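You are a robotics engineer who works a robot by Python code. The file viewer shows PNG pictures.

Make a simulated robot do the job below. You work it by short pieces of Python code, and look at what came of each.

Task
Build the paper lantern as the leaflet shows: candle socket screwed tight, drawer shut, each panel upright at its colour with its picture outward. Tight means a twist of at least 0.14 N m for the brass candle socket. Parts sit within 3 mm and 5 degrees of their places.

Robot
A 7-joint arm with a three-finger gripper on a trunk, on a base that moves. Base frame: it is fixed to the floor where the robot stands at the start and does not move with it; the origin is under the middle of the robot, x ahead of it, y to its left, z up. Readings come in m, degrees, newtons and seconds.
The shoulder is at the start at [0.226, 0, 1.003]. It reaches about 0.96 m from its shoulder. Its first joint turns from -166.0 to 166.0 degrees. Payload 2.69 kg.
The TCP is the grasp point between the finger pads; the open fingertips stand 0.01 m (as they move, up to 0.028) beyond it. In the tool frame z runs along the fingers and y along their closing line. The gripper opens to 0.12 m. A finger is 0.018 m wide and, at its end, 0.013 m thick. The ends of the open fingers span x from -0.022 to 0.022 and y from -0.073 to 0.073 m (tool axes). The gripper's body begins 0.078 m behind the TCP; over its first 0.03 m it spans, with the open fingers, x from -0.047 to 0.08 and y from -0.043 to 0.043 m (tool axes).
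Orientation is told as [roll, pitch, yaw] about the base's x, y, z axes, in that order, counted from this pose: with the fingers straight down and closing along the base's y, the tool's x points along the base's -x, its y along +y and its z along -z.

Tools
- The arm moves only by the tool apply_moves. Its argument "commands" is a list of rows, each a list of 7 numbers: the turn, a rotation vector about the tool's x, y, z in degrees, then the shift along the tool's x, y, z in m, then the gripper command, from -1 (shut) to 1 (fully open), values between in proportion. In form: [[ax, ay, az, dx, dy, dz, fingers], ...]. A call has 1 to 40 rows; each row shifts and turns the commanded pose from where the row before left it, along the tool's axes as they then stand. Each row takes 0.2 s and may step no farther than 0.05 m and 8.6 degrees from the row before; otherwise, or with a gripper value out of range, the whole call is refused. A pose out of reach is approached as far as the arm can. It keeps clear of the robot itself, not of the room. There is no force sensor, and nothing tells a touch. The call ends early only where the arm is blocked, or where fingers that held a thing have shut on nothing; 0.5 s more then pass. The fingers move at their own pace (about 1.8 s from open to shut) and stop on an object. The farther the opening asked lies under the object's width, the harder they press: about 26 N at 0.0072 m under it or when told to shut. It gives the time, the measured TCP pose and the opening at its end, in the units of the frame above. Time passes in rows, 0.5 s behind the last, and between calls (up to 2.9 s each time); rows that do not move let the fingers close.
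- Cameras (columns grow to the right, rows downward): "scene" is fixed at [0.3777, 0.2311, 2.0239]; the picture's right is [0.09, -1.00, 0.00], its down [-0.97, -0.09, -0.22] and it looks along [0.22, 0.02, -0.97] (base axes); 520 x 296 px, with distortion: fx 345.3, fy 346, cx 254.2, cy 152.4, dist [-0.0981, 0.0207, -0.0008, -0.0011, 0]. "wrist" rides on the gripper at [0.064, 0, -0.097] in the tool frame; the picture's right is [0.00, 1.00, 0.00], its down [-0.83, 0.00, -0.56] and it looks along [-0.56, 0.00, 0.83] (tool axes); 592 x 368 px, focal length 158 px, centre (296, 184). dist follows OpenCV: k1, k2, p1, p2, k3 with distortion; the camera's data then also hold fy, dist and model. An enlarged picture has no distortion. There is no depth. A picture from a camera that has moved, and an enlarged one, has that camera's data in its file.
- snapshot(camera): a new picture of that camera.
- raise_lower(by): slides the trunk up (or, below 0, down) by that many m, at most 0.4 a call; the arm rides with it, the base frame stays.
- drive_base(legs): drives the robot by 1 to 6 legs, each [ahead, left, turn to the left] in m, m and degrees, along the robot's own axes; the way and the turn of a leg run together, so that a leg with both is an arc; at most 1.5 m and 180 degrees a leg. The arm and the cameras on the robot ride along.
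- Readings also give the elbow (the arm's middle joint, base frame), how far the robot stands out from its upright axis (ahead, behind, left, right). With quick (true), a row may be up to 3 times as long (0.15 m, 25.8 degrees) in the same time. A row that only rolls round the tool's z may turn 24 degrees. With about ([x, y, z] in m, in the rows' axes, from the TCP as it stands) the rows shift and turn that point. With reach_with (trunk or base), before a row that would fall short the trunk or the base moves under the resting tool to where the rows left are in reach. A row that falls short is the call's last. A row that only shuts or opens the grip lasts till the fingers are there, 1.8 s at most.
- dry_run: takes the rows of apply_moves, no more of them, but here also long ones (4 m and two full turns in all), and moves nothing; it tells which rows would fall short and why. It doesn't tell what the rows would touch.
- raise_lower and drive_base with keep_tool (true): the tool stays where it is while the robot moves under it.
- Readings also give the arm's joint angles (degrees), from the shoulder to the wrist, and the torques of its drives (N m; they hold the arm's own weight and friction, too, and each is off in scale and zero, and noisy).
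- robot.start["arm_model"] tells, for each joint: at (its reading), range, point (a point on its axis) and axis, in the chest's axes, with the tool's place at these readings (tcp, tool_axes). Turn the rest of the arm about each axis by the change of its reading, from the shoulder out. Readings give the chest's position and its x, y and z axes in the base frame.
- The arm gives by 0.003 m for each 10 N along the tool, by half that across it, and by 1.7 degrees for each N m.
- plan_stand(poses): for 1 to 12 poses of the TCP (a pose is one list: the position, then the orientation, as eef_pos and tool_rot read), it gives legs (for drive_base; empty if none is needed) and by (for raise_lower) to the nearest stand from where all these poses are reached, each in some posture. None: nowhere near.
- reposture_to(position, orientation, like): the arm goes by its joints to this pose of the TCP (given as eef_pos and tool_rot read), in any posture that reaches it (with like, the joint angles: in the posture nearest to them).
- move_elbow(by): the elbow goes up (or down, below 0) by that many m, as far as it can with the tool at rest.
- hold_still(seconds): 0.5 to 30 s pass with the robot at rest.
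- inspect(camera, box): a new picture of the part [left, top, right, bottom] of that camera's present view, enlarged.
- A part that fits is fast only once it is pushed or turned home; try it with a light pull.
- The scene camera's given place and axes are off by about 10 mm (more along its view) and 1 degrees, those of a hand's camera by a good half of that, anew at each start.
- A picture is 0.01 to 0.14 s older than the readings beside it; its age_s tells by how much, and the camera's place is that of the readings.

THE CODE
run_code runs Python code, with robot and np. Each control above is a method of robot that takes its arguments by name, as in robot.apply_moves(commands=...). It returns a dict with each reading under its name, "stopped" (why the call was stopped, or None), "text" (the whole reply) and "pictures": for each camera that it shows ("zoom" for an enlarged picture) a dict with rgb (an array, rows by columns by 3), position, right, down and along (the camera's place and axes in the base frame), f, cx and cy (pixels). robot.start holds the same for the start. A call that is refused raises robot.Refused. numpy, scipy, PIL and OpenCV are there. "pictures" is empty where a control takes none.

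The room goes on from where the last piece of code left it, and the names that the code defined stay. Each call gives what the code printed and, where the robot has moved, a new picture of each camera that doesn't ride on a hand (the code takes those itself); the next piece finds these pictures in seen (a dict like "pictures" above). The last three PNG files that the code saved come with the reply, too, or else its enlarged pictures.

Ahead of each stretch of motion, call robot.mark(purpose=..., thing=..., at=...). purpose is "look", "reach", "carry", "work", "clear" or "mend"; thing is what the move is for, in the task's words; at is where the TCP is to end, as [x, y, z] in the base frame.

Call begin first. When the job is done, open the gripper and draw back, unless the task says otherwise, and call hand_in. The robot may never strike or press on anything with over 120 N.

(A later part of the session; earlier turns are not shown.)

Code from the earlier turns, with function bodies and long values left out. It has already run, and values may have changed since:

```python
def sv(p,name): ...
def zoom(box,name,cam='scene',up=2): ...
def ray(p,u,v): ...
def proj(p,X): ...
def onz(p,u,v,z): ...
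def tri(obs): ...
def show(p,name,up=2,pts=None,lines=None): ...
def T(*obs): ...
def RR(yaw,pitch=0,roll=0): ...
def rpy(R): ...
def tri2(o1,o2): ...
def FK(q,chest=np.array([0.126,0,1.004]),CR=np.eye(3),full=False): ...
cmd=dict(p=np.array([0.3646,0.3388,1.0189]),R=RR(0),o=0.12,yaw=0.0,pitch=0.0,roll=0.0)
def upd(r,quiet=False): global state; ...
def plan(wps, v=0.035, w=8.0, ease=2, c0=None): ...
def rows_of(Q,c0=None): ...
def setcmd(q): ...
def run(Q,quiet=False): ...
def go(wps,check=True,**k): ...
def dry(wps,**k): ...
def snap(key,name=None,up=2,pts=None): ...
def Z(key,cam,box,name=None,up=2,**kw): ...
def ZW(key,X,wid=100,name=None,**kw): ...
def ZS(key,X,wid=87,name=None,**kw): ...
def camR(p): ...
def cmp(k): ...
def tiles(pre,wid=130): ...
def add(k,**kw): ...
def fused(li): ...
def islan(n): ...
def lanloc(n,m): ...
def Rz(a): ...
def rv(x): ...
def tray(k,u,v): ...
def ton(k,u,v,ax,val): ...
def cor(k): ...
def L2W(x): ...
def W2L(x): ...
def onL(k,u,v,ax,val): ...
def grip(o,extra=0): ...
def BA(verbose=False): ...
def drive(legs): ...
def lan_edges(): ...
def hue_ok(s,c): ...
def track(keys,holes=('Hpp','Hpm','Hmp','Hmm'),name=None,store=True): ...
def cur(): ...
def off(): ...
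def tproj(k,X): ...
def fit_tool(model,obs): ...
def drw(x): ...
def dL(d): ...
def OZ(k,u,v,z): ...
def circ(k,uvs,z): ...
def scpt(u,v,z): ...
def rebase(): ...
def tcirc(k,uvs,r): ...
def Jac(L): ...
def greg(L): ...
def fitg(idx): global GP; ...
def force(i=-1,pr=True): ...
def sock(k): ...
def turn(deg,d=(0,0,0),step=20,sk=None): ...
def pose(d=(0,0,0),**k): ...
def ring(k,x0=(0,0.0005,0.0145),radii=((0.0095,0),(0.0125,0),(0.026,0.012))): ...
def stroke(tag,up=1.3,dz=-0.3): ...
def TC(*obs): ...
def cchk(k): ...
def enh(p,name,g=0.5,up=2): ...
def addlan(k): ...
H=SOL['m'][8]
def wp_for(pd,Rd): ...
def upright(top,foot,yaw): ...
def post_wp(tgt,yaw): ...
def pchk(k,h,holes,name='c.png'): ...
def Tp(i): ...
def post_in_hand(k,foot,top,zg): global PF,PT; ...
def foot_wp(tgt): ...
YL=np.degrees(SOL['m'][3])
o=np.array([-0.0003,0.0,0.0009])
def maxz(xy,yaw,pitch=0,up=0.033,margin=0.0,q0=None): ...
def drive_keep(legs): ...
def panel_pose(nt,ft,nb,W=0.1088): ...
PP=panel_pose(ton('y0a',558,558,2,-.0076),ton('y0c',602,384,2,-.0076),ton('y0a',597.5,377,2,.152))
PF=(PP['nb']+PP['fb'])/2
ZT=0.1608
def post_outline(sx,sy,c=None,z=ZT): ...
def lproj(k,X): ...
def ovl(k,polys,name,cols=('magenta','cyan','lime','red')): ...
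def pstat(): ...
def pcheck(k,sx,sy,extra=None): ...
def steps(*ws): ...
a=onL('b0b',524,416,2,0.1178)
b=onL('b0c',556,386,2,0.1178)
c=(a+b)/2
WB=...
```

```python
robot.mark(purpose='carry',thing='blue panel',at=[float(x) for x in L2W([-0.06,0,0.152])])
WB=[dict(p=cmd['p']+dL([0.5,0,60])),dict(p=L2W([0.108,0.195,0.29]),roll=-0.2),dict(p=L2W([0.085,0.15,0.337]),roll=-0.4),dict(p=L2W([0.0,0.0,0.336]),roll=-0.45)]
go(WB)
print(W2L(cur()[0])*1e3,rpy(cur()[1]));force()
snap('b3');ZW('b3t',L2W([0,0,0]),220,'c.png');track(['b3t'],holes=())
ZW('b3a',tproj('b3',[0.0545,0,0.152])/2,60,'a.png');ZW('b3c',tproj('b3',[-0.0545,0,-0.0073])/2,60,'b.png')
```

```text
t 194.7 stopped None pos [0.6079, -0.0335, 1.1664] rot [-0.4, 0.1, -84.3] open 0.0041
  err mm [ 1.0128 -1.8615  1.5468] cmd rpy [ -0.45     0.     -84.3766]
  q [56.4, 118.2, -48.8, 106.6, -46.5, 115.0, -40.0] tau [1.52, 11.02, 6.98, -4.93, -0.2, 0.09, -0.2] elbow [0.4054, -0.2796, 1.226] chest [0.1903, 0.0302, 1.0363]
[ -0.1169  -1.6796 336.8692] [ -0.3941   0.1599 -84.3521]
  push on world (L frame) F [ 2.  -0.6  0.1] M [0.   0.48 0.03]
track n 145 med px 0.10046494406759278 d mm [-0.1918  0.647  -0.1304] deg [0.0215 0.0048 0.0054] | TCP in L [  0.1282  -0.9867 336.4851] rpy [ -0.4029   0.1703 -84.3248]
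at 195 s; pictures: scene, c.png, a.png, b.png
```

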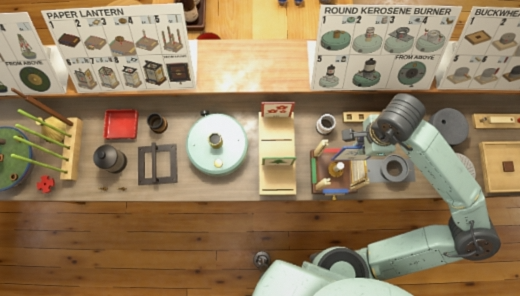

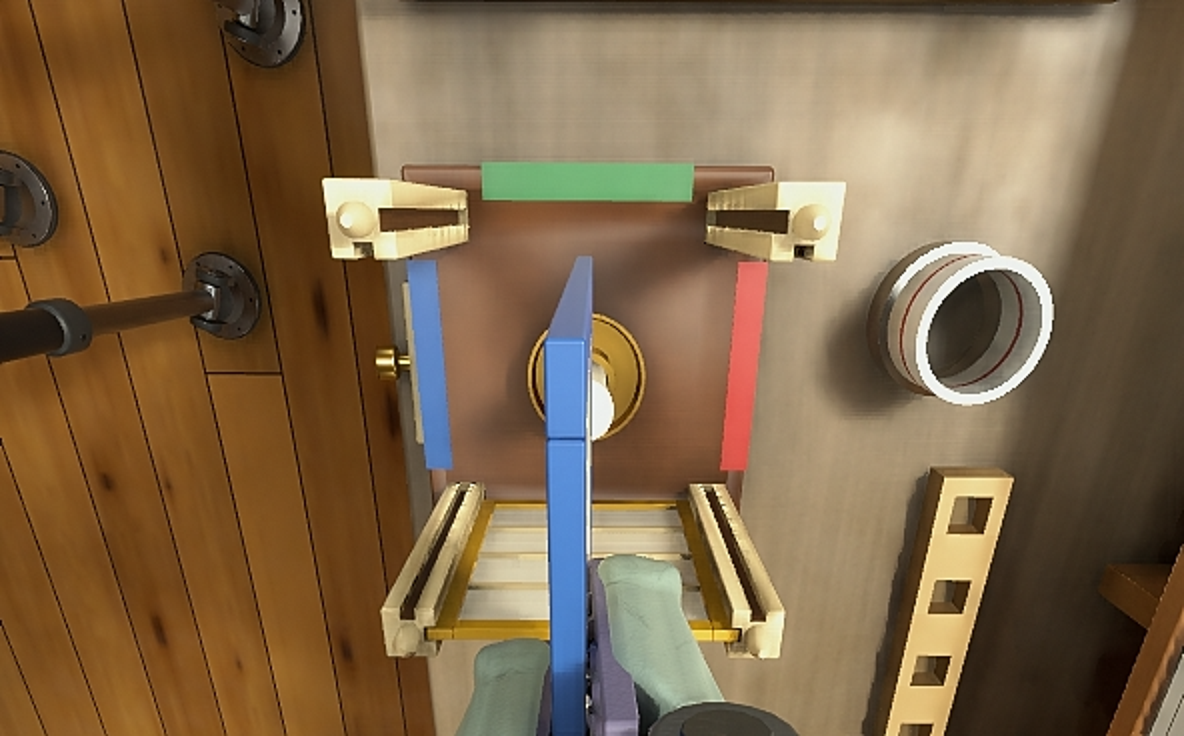

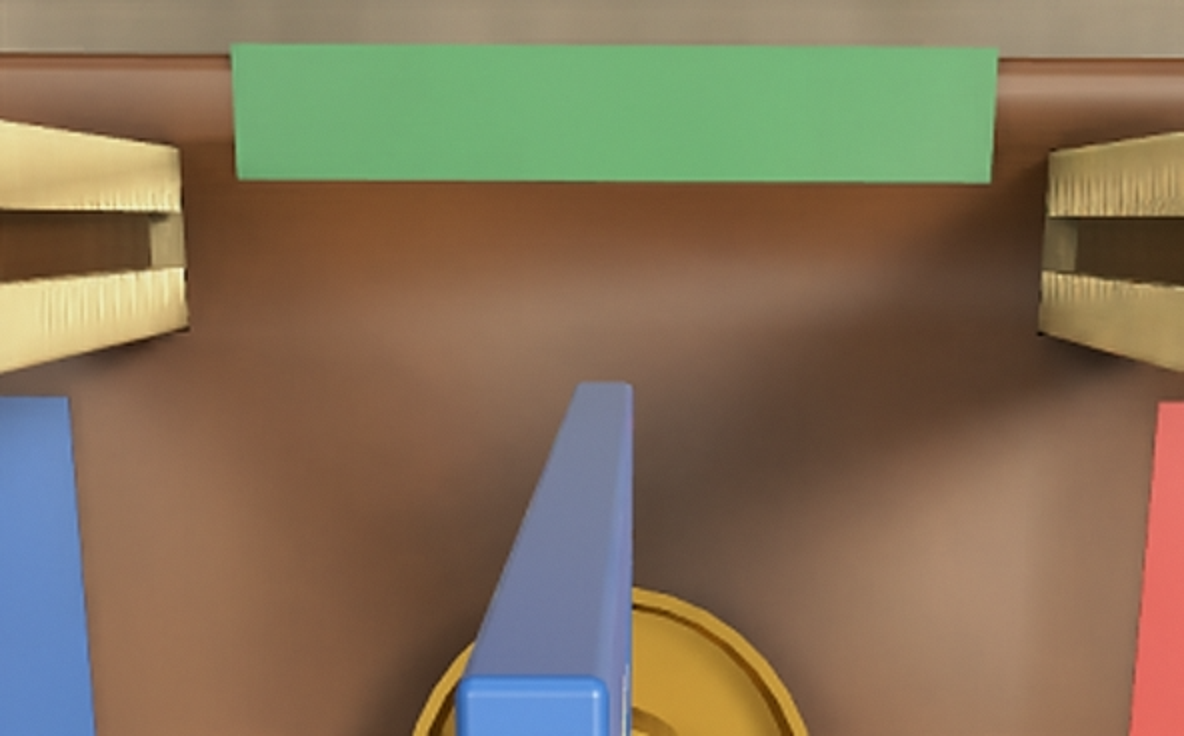

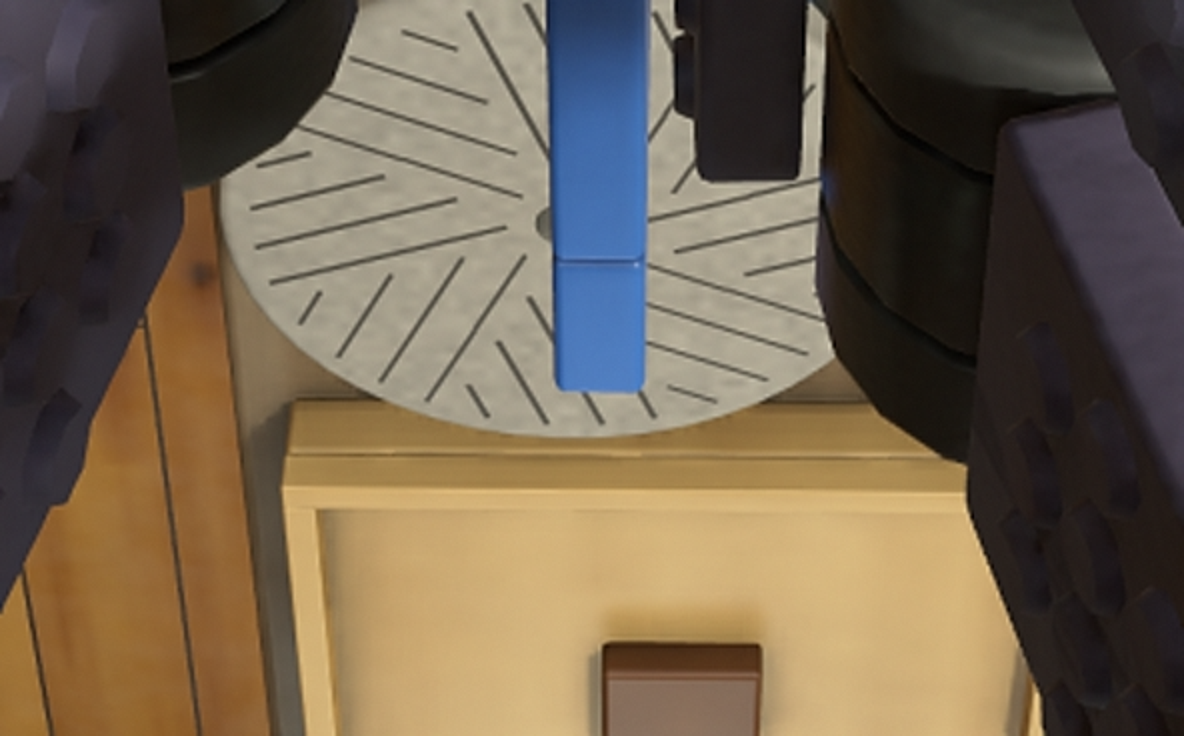

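```python
from scipy.optimize import brentq
def fit_panel(nt,ft,nb):
    global PP,PF
    z=brentq(lambda z:np.linalg.norm(ton(*nt,2,z)-ton(*ft,2,z))-0.109,-0.02,0.01);print('top z',z*1e3)
    PP=panel_pose(ton(*nt,2,z),ton(*ft,2,z),ton(*nb,2,z+0.1596));PF=(PP['nb']+PP['fb'])/2
fit_panel(('b3a',532,676),('b3c',600.5,392),('b3a',606,381));pstat()
ZW('b3d',L2W([-H,H,ZT]),40);ovl('b3d',[post_outline(-1,1)],'a.png')
ZW('b3e',L2W([-H,-H,ZT]),40);ovl('b3e',[post_outline(-1,-1)],'b.png')
```

```text
top z -8.129761178133904
width 108.99999999999999 near bottom [ 53.7048   1.5605 151.4702] far bottom [-55.2951   1.68   151.4702] yaw in tool -0.06283609130719021 lean y 0.6070945266886955 lean x -0.05967171044746643
   nb [  0.57  53.17 185.17]   fb [  0.79 -55.83 184.84]   nt [  0.01  52.86 344.78]   ft [  0.22 -56.14 344.45]
at 195 s; pictures: a.png, b.png
```

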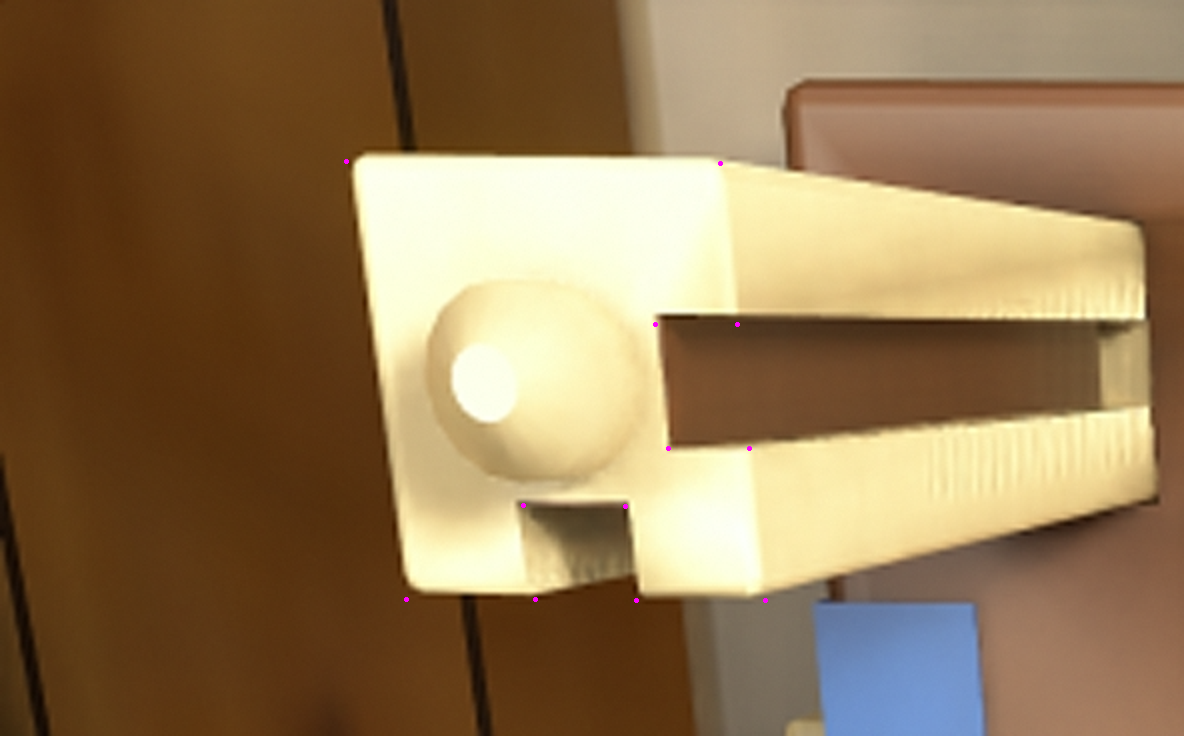

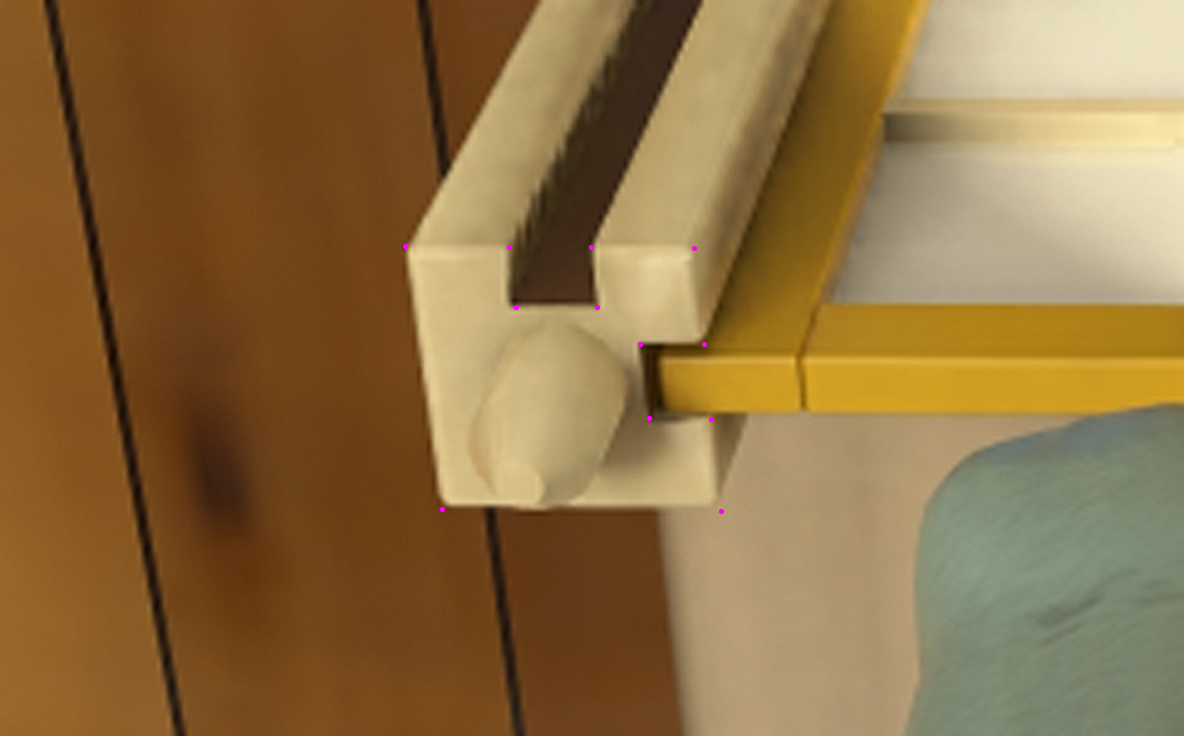

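```python
go([foot_wp([-52,0.0,182]),foot_wp([-60.3,0.0,179]),foot_wp([-60.3,0.0,171])],v=0.02)
pcheck('b4',-1,1)
```

```text
t 196.3 stopped None pos [0.5464, -0.0365, 1.1505] rot [-0.4, 0.1, -84.3] open 0.0041
  err mm [ 0.3332 -0.2104 -0.3477] cmd rpy [ -0.45     0.     -84.3766]
  q [63.2, 115.0, -41.7, 116.8, -41.0, 114.6, -34.9] tau [1.44, 9.64, 6.26, -5.09, -0.1, -0.03, -0.16] elbow [0.375, -0.3004, 1.212] chest [0.1903, 0.0302, 1.0362]
  push on world (L frame) F [ 0.7 -0.5 -1.4] M [ 0.17  0.22 -0.01]
track n 128 med px 0.0719207214974244 d mm [ 0.6092  0.3511 -0.0227] deg [ 0.0121 -0.0206 -0.0174] | TCP in L [-60.6583   1.4224 321.1018] rpy [ -0.4263   0.0919 -84.3767]
   nb [-60.22  55.37 169.71]   fb [-60.11 -53.63 169.53]   nt [-60.73  55.28 329.32]   ft [-60.61 -53.72 329.14]
at 196 s; pictures: scene, b.png, a.png
```

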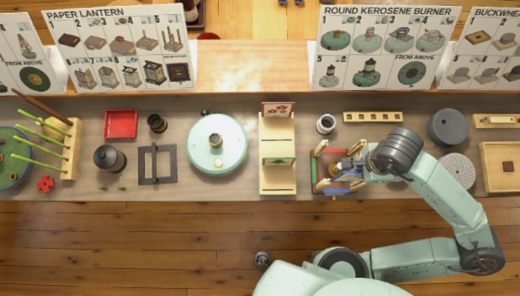

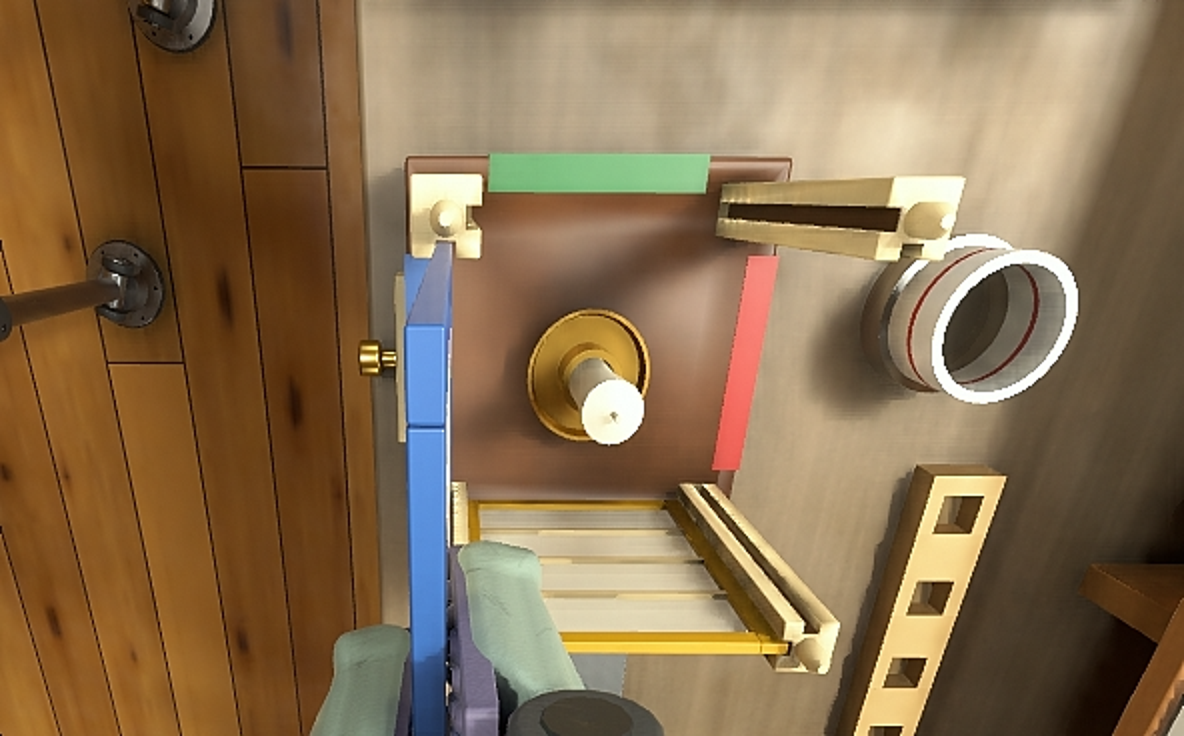

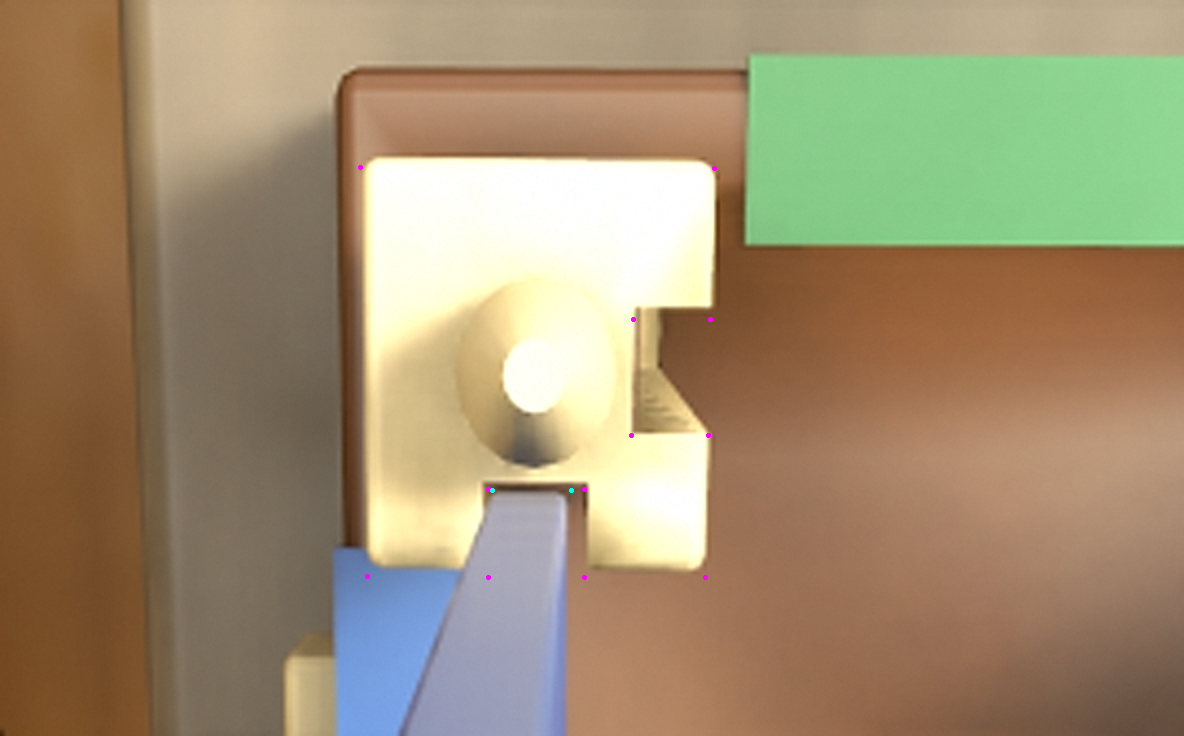

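```python
steps(foot_wp([-59.95,0.3,167]),foot_wp([-59.95,0.3,164.5]),foot_wp([-59.95,0.3,162.5]))
pcheck('b5',-1,1)
```

```text
t 197.3 stopped None pos [0.5473, -0.039, 1.1427] rot [-0.4, 0.1, -84.3] open 0.0041
  err mm [ 0.9634 -2.164  -1.025 ] cmd rpy [ -0.45     0.     -84.3766]
  q [63.4, 114.3, -42.1, 117.8, -41.5, 114.1, -34.8] tau [1.67, 9.56, 6.42, -4.94, -0.16, -0.04, -0.16] elbow [0.3705, -0.3021, 1.2071] chest [0.1903, 0.0302, 1.0362]
  push on world (L frame) F [ 0.  -1.  -1.9] M [ 0.24  0.   -0.01]
track n 127 med px 0.10797088402087048 d mm [0.0414 0.8365 0.5202] deg [ 0.0232 -0.0088  0.0004] | TCP in L [-60.8044   0.1447 314.8095] rpy [ -0.4107   0.1185 -84.3897]
   nb [-60.32  54.16 163.44]   fb [-60.22 -54.84 163.22]   nt [-60.86  54.   323.05]   ft [-60.77 -55.   322.83]
at 197 s; pictures: scene, b.png, a.png
```

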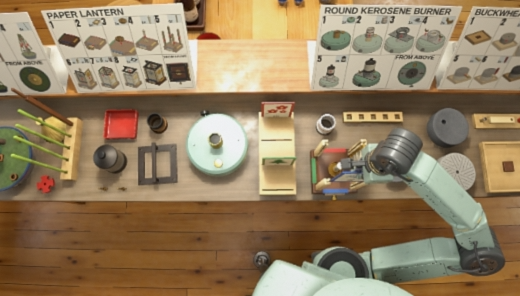

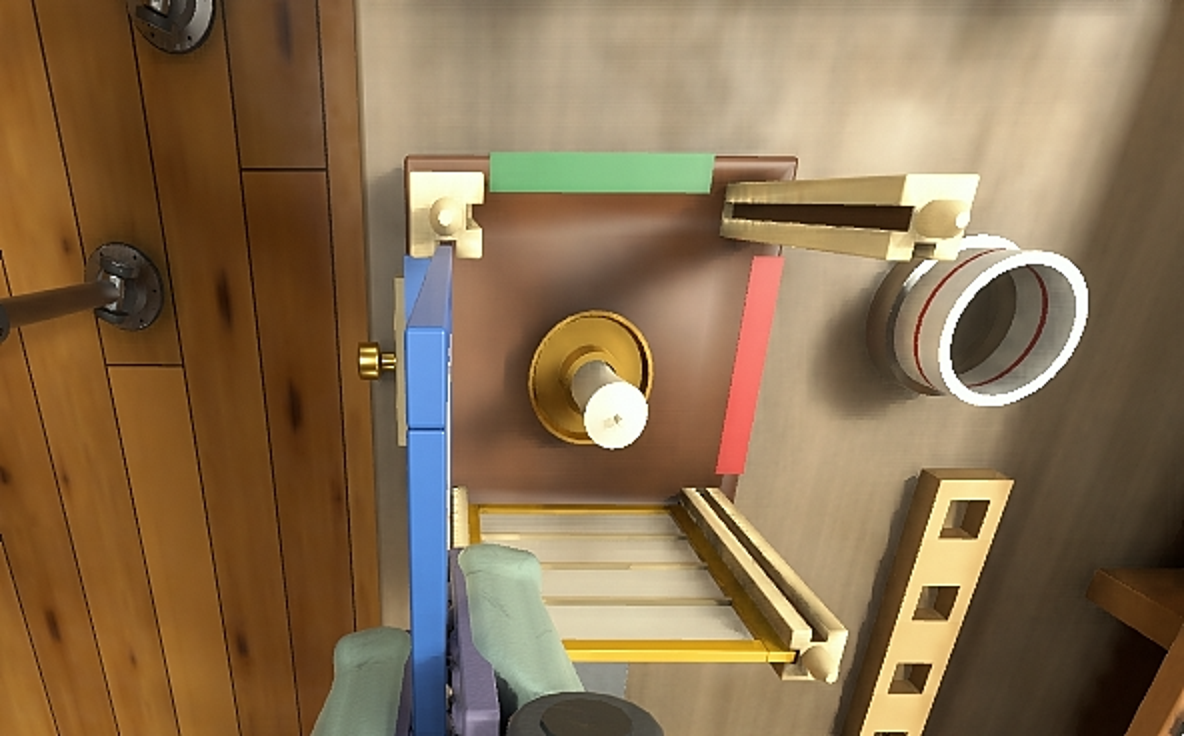

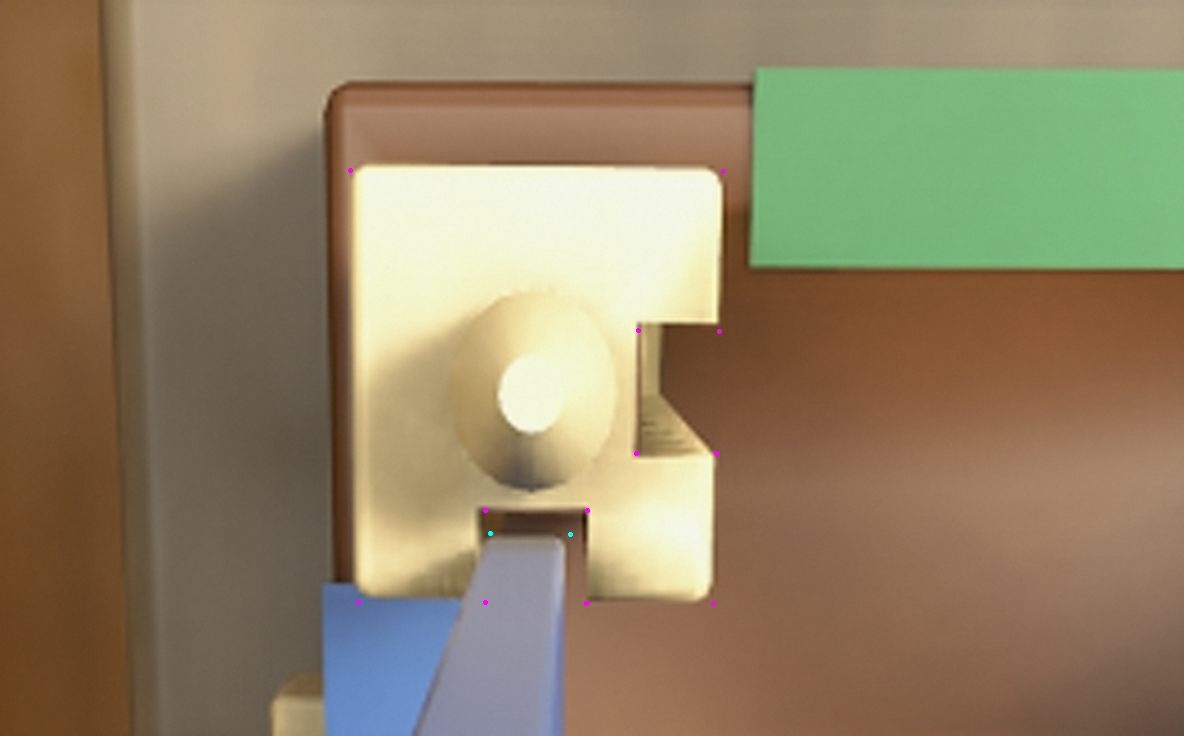

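```python
steps(foot_wp([-59.95,-0.05,162]),foot_wp([-59.95,-0.05,160.3]),foot_wp([-59.95,-0.05,157.3]))
pcheck('b6',-1,1)
```

```text
t 198.4 stopped None pos [0.5466, -0.037, 1.1385] rot [-0.4, 0.1, -84.3] open 0.0041
  err mm [-0.027  -0.4813  0.8052] cmd rpy [ -0.45     0.     -84.3766]
  q [64.1, 114.4, -42.6, 118.5, -41.6, 113.2, -35.3] tau [1.49, 9.75, 6.44, -5.26, -0.1, 0.06, -0.18] elbow [0.3678, -0.3035, 1.2079] chest [0.1898, 0.0294, 1.0363]
  push on world (L frame) F [ 0.7 -0.7 -0.6] M [0.13 0.25 0.01]
track n 125 med px 0.1270926980543376 d mm [ 0.0413  0.1423 -0.0948] deg [ 0.002  -0.0001 -0.0315] | TCP in L [-60.5277   0.3029 309.717 ] rpy [ -0.4142   0.1587 -84.4302]
   nb [-60.01  54.43 158.39]   fb [-59.99 -54.57 158.09]   nt [-60.55  54.15 318.  ]   ft [-60.53 -54.85 317.69]
at 198 s; pictures: scene, b.png, a.png
```

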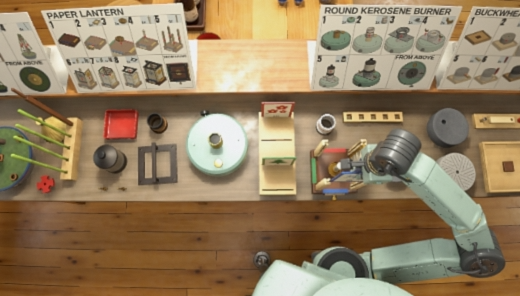

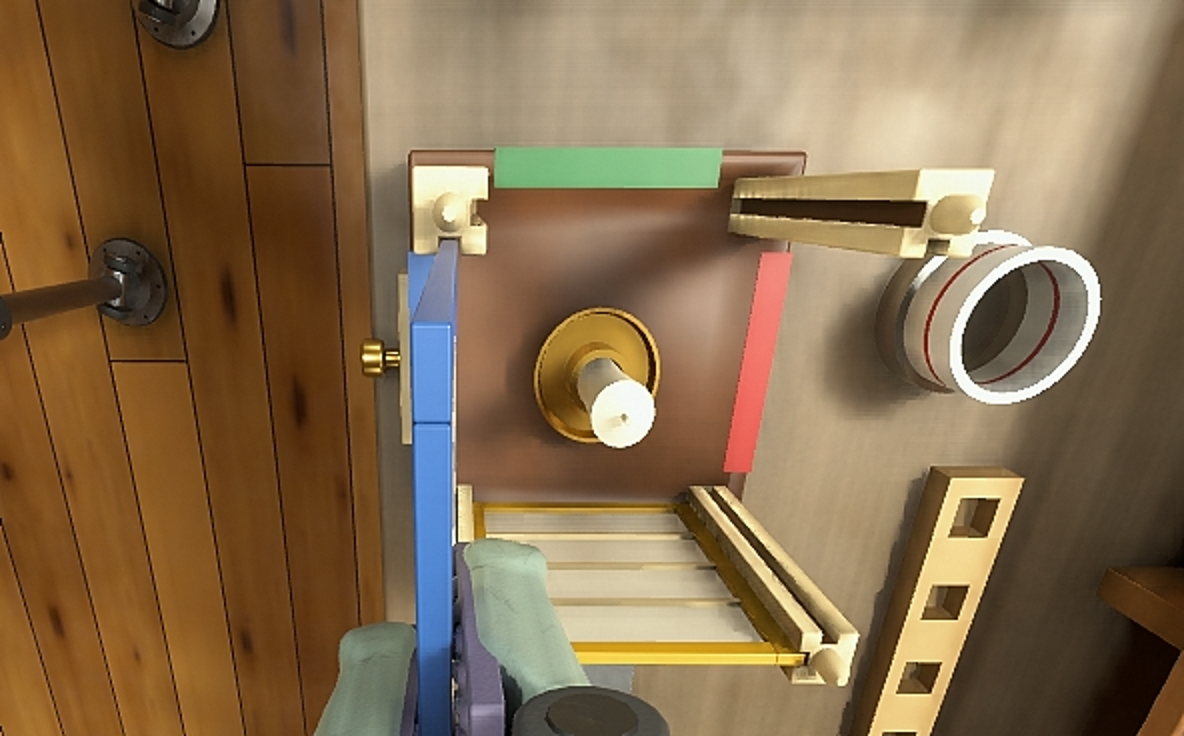

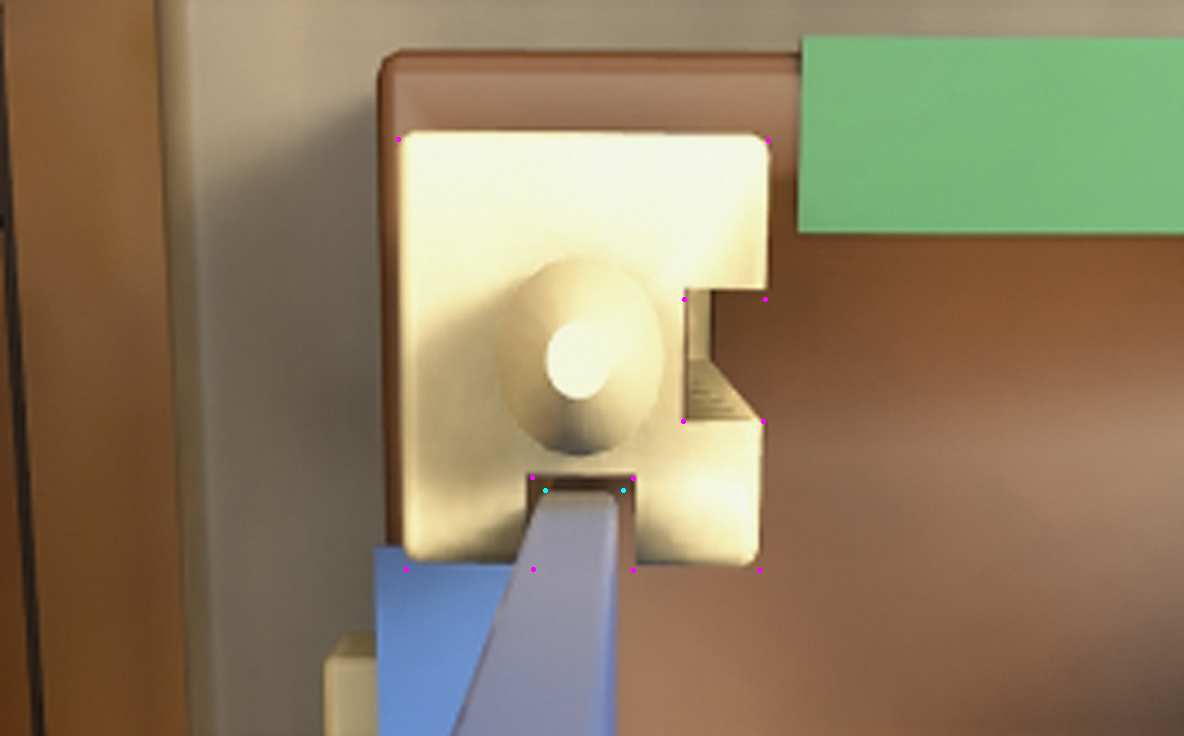

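```python
go([foot_wp([-59.9,0.0,148]),foot_wp([-59.7,0.2,4])],v=0.016)
w=force();snap('b7');ZW('b7t',L2W([0,0,0]),220);track(['b7t'],holes=());pstat()
if np.linalg.norm(w[:3])<6:
    steps(foot_wp([-59.8,0.15,1]),foot_wp([-59.8,0.15,-1.5]))
    force();snap('b8');ZW('b8t',L2W([0,0,0]),220,'a.png');track(['b8t'],holes=());pstat()
    ZW('b8b',tproj('b8',PP['nt'])/2,60,'c.png');print(tproj('b8b',PP['nt']))
```

```text
t 201.2 stopped None pos [0.5481, -0.0376, 0.9828] rot [-0.4, 0.1, -84.3] open 0.0041
  err mm [ 1.1985 -1.3828 -0.6574] cmd rpy [ -0.45     0.     -84.3766]
  q [68.9, 105.9, -58.4, 138.4, -55.3, 97.6, -34.7] tau [1.81, 9.63, 7.43, -4.25, -0.13, -0.01, -0.12] elbow [0.3494, -0.3349, 1.1503] chest [0.1909, 0.0303, 1.0361]
  push on world (L frame) F [-0.8 -0.8 -0.4] M [ 0.18 -0.16 -0.05]
track n 112 med px 0.09813684468439972 d mm [-0.3447  0.7266  0.1582] deg [ 0.0071  0.004  -0.006 ] | TCP in L [-60.1287   0.2293 154.7338] rpy [ -0.3969   0.0973 -84.3989]
   nb [-59.6   54.19   3.35]   fb [-59.52 -54.81   3.16]   nt [-60.18  54.09 162.96]   ft [-60.11 -54.91 162.77]
t 201.8 stopped None pos [0.5459, -0.0366, 0.9798] rot [-0.3, 0.3, -84.5] open 0.0041
  err mm [-0.7156 -0.8157  1.0974] cmd rpy [ -0.45     0.     -84.3766]
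  q [68.7, 105.7, -58.9, 138.8, -55.8, 97.2, -34.4] tau [1.74, 9.51, 5.42, -3.09, -0.27, -0.06, -0.21] elbow [0.3502, -0.3334, 1.1502] chest [0.1906, 0.0303, 1.0363]
  push on world (L frame) F [ 0.8 -0.9 -7.8] M [0.16 0.08 0.04]
track n 116 med px 0.12300644249544651 d mm [ 0.192   0.4841 -0.1611] deg [0.0011 0.0014 0.0259] | TCP in L [-60.0678   1.1583 151.4271] rpy [ -0.3021   0.157  -84.4327]
   nb [-59.25  55.28   0.1 ]   fb [-59.24 -53.72  -0.2 ]   nt [-60.1   55.01 159.7 ]   ft [-60.09 -53.99 159.41]
[590. 366.]
at 202 s; pictures: scene, a.png, c.png
```

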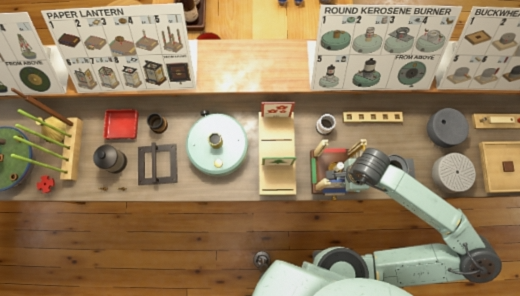

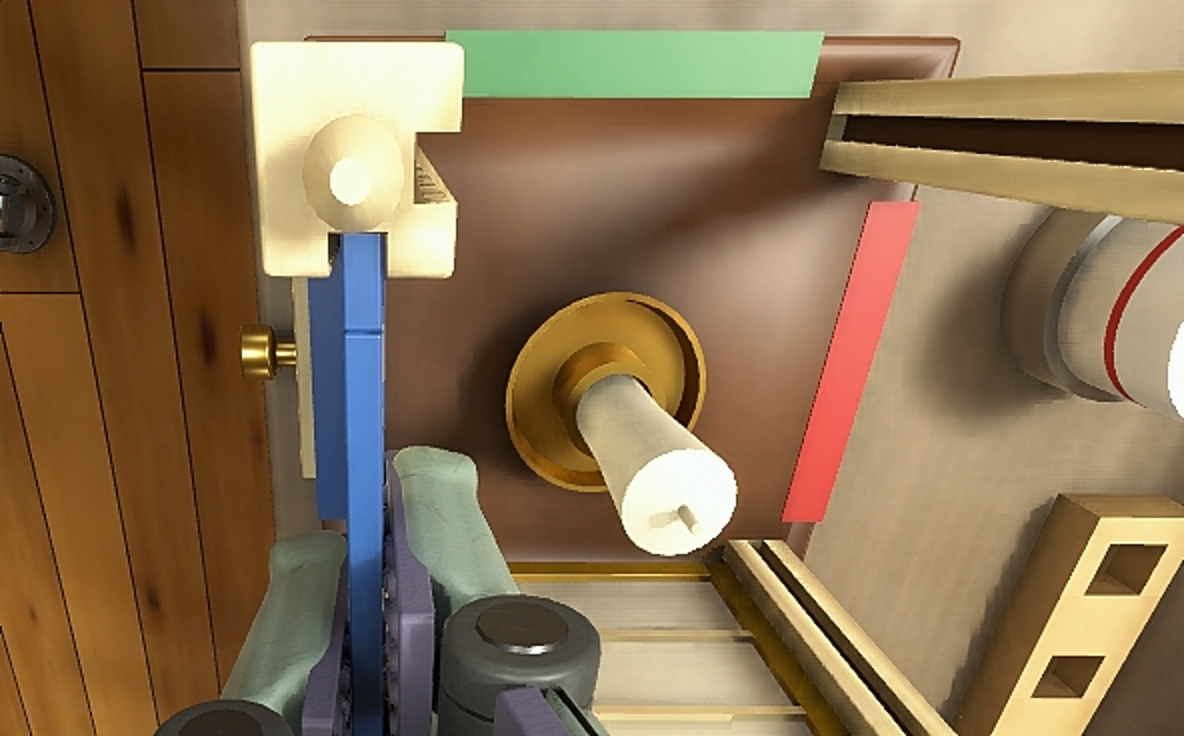

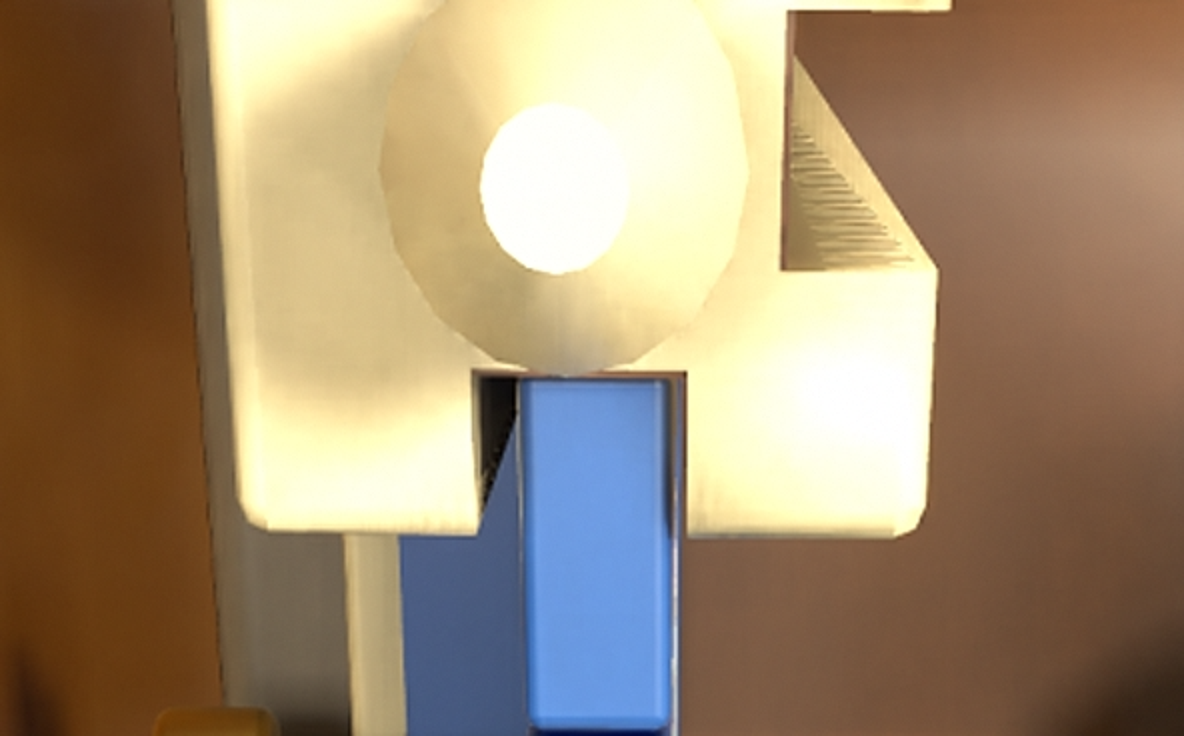

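```python
robot.mark(purpose='clear',thing='blue panel',at=[float(x) for x in L2W([-0.06,0,0.225])])
run(np.array([pose((0,0,1.5),o=0.022)]))
robot.mark(purpose='reach',thing='green panel',at=[float(x) for x in L2W([0.0225,0.2005,0.110])])
go([dict(p=cmd['p']+dL([0,0,48])),dict(p=L2W([-0.05,0.02,0.232]),pitch=0,roll=0),dict(p=L2W([0.005,0.15,0.225])),dict(p=L2W([0.0225,0.2005,0.185])+o),dict(p=L2W([0.0225,0.2005,0.155])+o)])
snap('g0','c.png');print(W2L(cur()[0])*1e3,rpy(cur()[1]))
ZW('g0b',L2W([0.0225,0.255,0.1173]),60,'a.png');ZW('g0c',L2W([0.0225,0.1467,0.1173]),60,'b.png')
```

```text
t 202.6 stopped None pos [0.5473, -0.035, 0.9792] rot [-0.3, 0.3, -84.5] open 0.0219
  err mm [ 0.6844  0.7843 -1.0026] cmd rpy [ -0.45     0.     -84.3766]
  q [68.7, 105.7, -59.0, 138.9, -55.9, 97.1, -34.4] tau [1.74, 9.69, 7.39, -4.24, -0.08, 0.07, -0.19] elbow [0.3528, -0.3358, 1.1513] chest [0.1909, 0.0303, 1.0361]
t 205.4 stopped None pos [0.6089, 0.1672, 0.9852] rot [0.3, 0.1, -84.5] open 0.0219
  err mm [-0.4321 -2.9013  0.4468] cmd rpy [  0.       0.     -84.3766]
  q [25.6, 112.0, -70.0, 123.2, -61.0, 93.3, -8.7] tau [1.79, 10.84, 9.11, -3.67, -0.13, 0.0, -0.22] elbow [0.5555, -0.1877, 1.1829] chest [0.1908, 0.0303, 1.0356]
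[ 21.2496 198.5744 156.6984] [  0.222    0.0684 -84.4475]
at 205 s; pictures: scene, c.png, a.png, b.png
```

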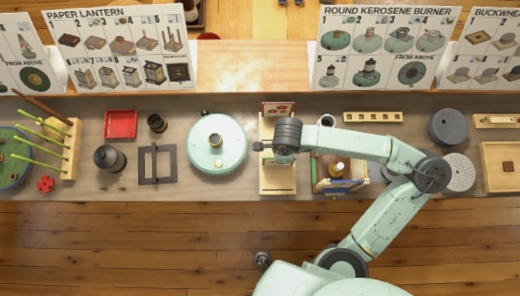

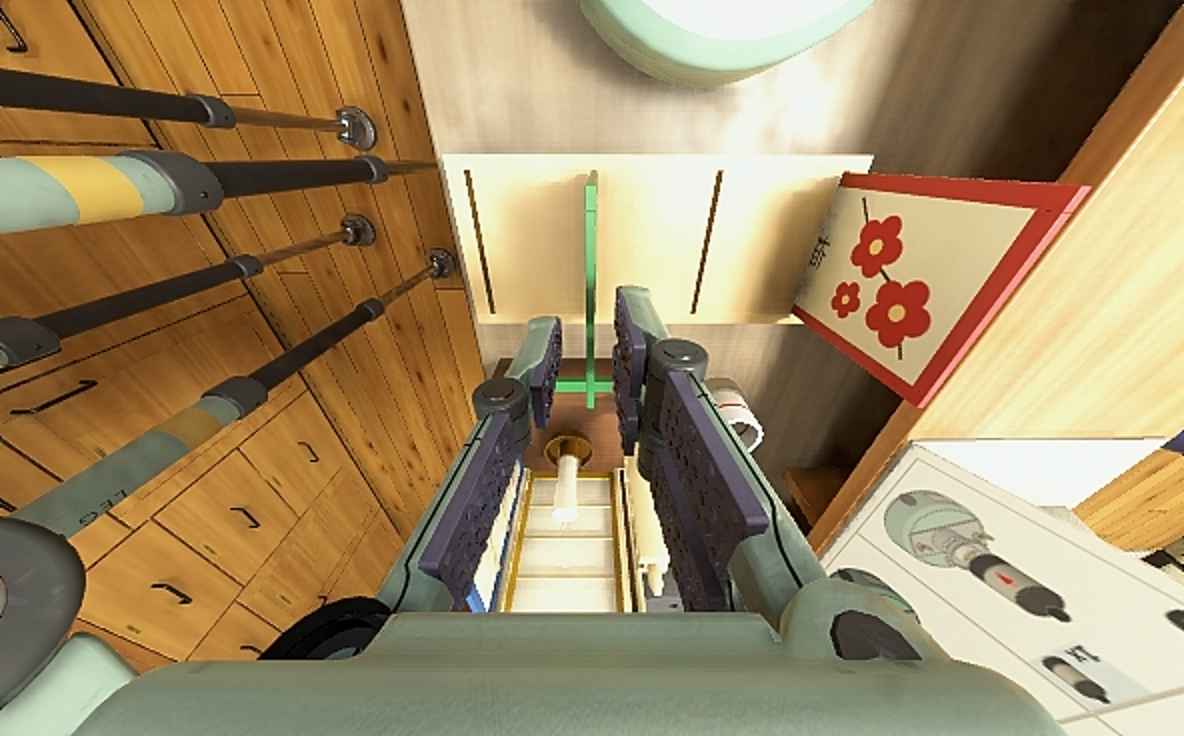

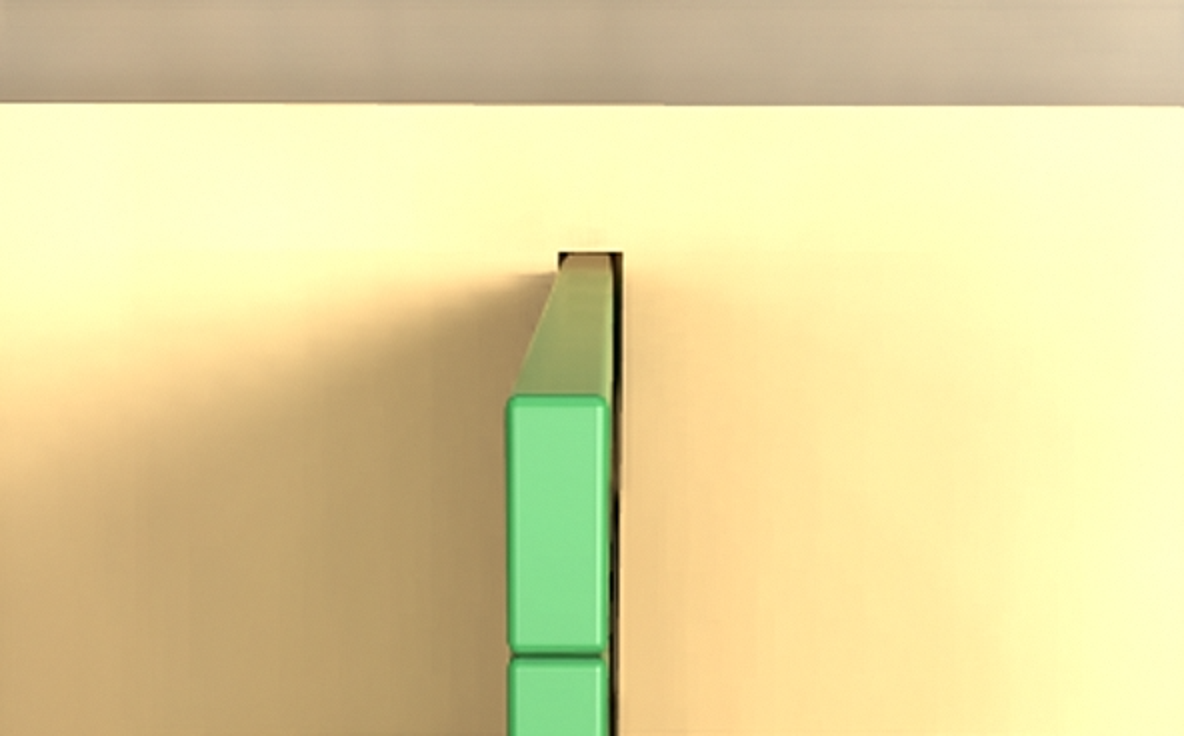

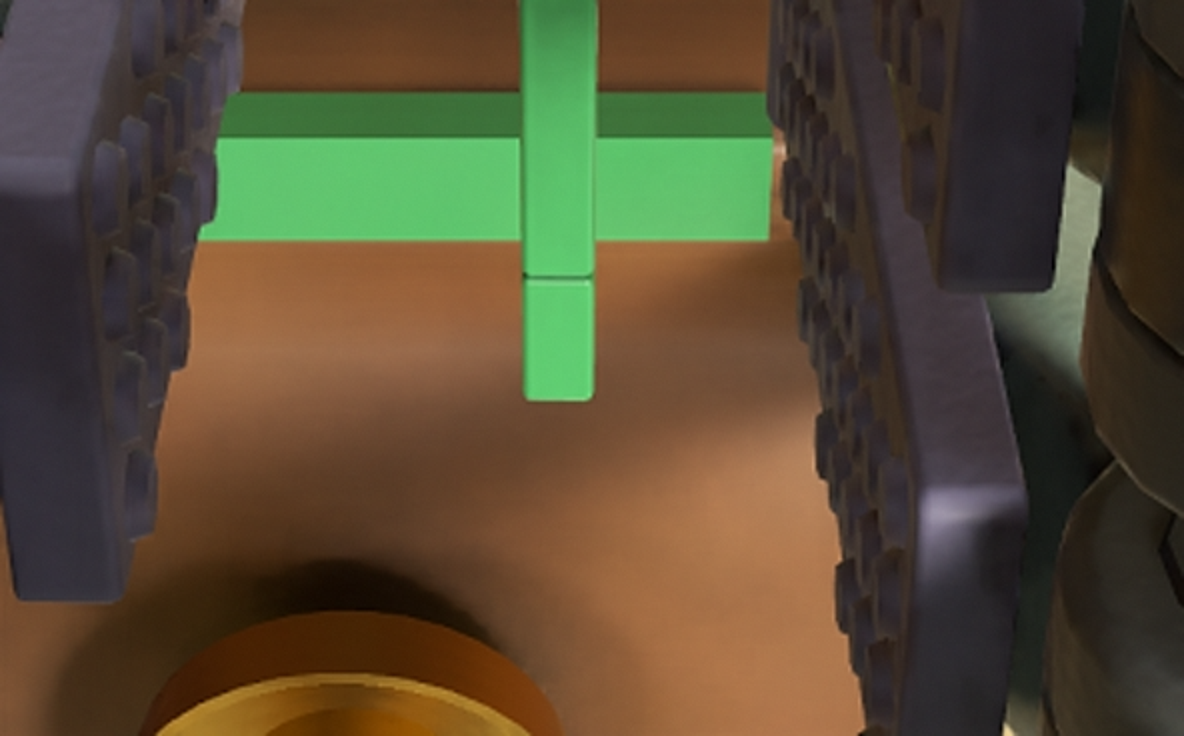

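```python
a=onL('g0b',558,394,2,0.1176);b=onL('g0c',559,402,2,0.1176);print(a*1e3,b*1e3,onL('g0b',590,252,2,-0.013)*1e3)
c=(a+b)/2;c[2]=0.1103
go([dict(p=L2W(c)+off()*0.6+o*0.4,o=0.016)],v=0.02)
print(W2L(cur()[0])*1e3,rpy(cur()[1]))
e=W2L(cur()[0])-c
if abs(e[0])<0.0012:
    grip(0.0);force()
snap('g1');ZW('g1a',tproj('g1',[0,0,0])/2,260,'a.png')
WG=[dict(p=cmd['p']+dL([0.3,0,55])),dict(p=L2W([0.018,0.19,0.28]),yaw=YL-145,roll=-0.2),dict(p=L2W([0.005,0.15,0.333]),yaw=YL-176,roll=-0.45),dict(p=L2W([0.0,0.115,0.336]),yaw=YL-180,roll=-0.5)]
dry(WG+[dict(p=L2W([0,0.06,0.334])),dict(p=L2W([0,0.06,0.15]))])
```

```text
[ 22.8297 254.0573 117.6   ] [ 22.8374 144.8389 117.6   ] [ 25.1869 254.9529 -13.    ]
t 207.0 stopped None pos [0.61, 0.1684, 0.9396] rot [0.2, 0.0, -84.4] open 0.0149
  err mm [-0.4006 -1.9105  0.5659] cmd rpy [  0.       0.     -84.3766]
  q [25.2, 109.4, -75.7, 126.3, -66.1, 89.5, -7.6] tau [1.76, 11.95, 9.25, -2.99, -0.09, 0.04, -0.16] elbow [0.5668, -0.1907, 1.1642] chest [0.1909, 0.0303, 1.0356]
[ 22.7506 198.6874 110.509 ] [  0.1157  -0.0057 -84.4504]
t 207.8 stopped None pos [0.6102, 0.1683, 0.9396] rot [0.2, 0.0, -84.4] open 0.0042
  err mm [-0.2006 -2.0105  0.5659] cmd rpy [  0.       0.     -84.3766]
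  q [25.2, 109.4, -75.7, 126.3, -66.1, 89.4, -7.6] tau [1.56, 11.84, 9.04, -2.74, -0.1, -0.02, -0.15] elbow [0.5668, -0.1907, 1.1642] chest [0.1909, 0.0303, 1.0356]
  push on world (L frame) F [-0.9 -0.2 -0.4] M [ 0.04 -0.13 -0.02]
23 every row is in reach
at 208 s; pictures: scene, a.png
```

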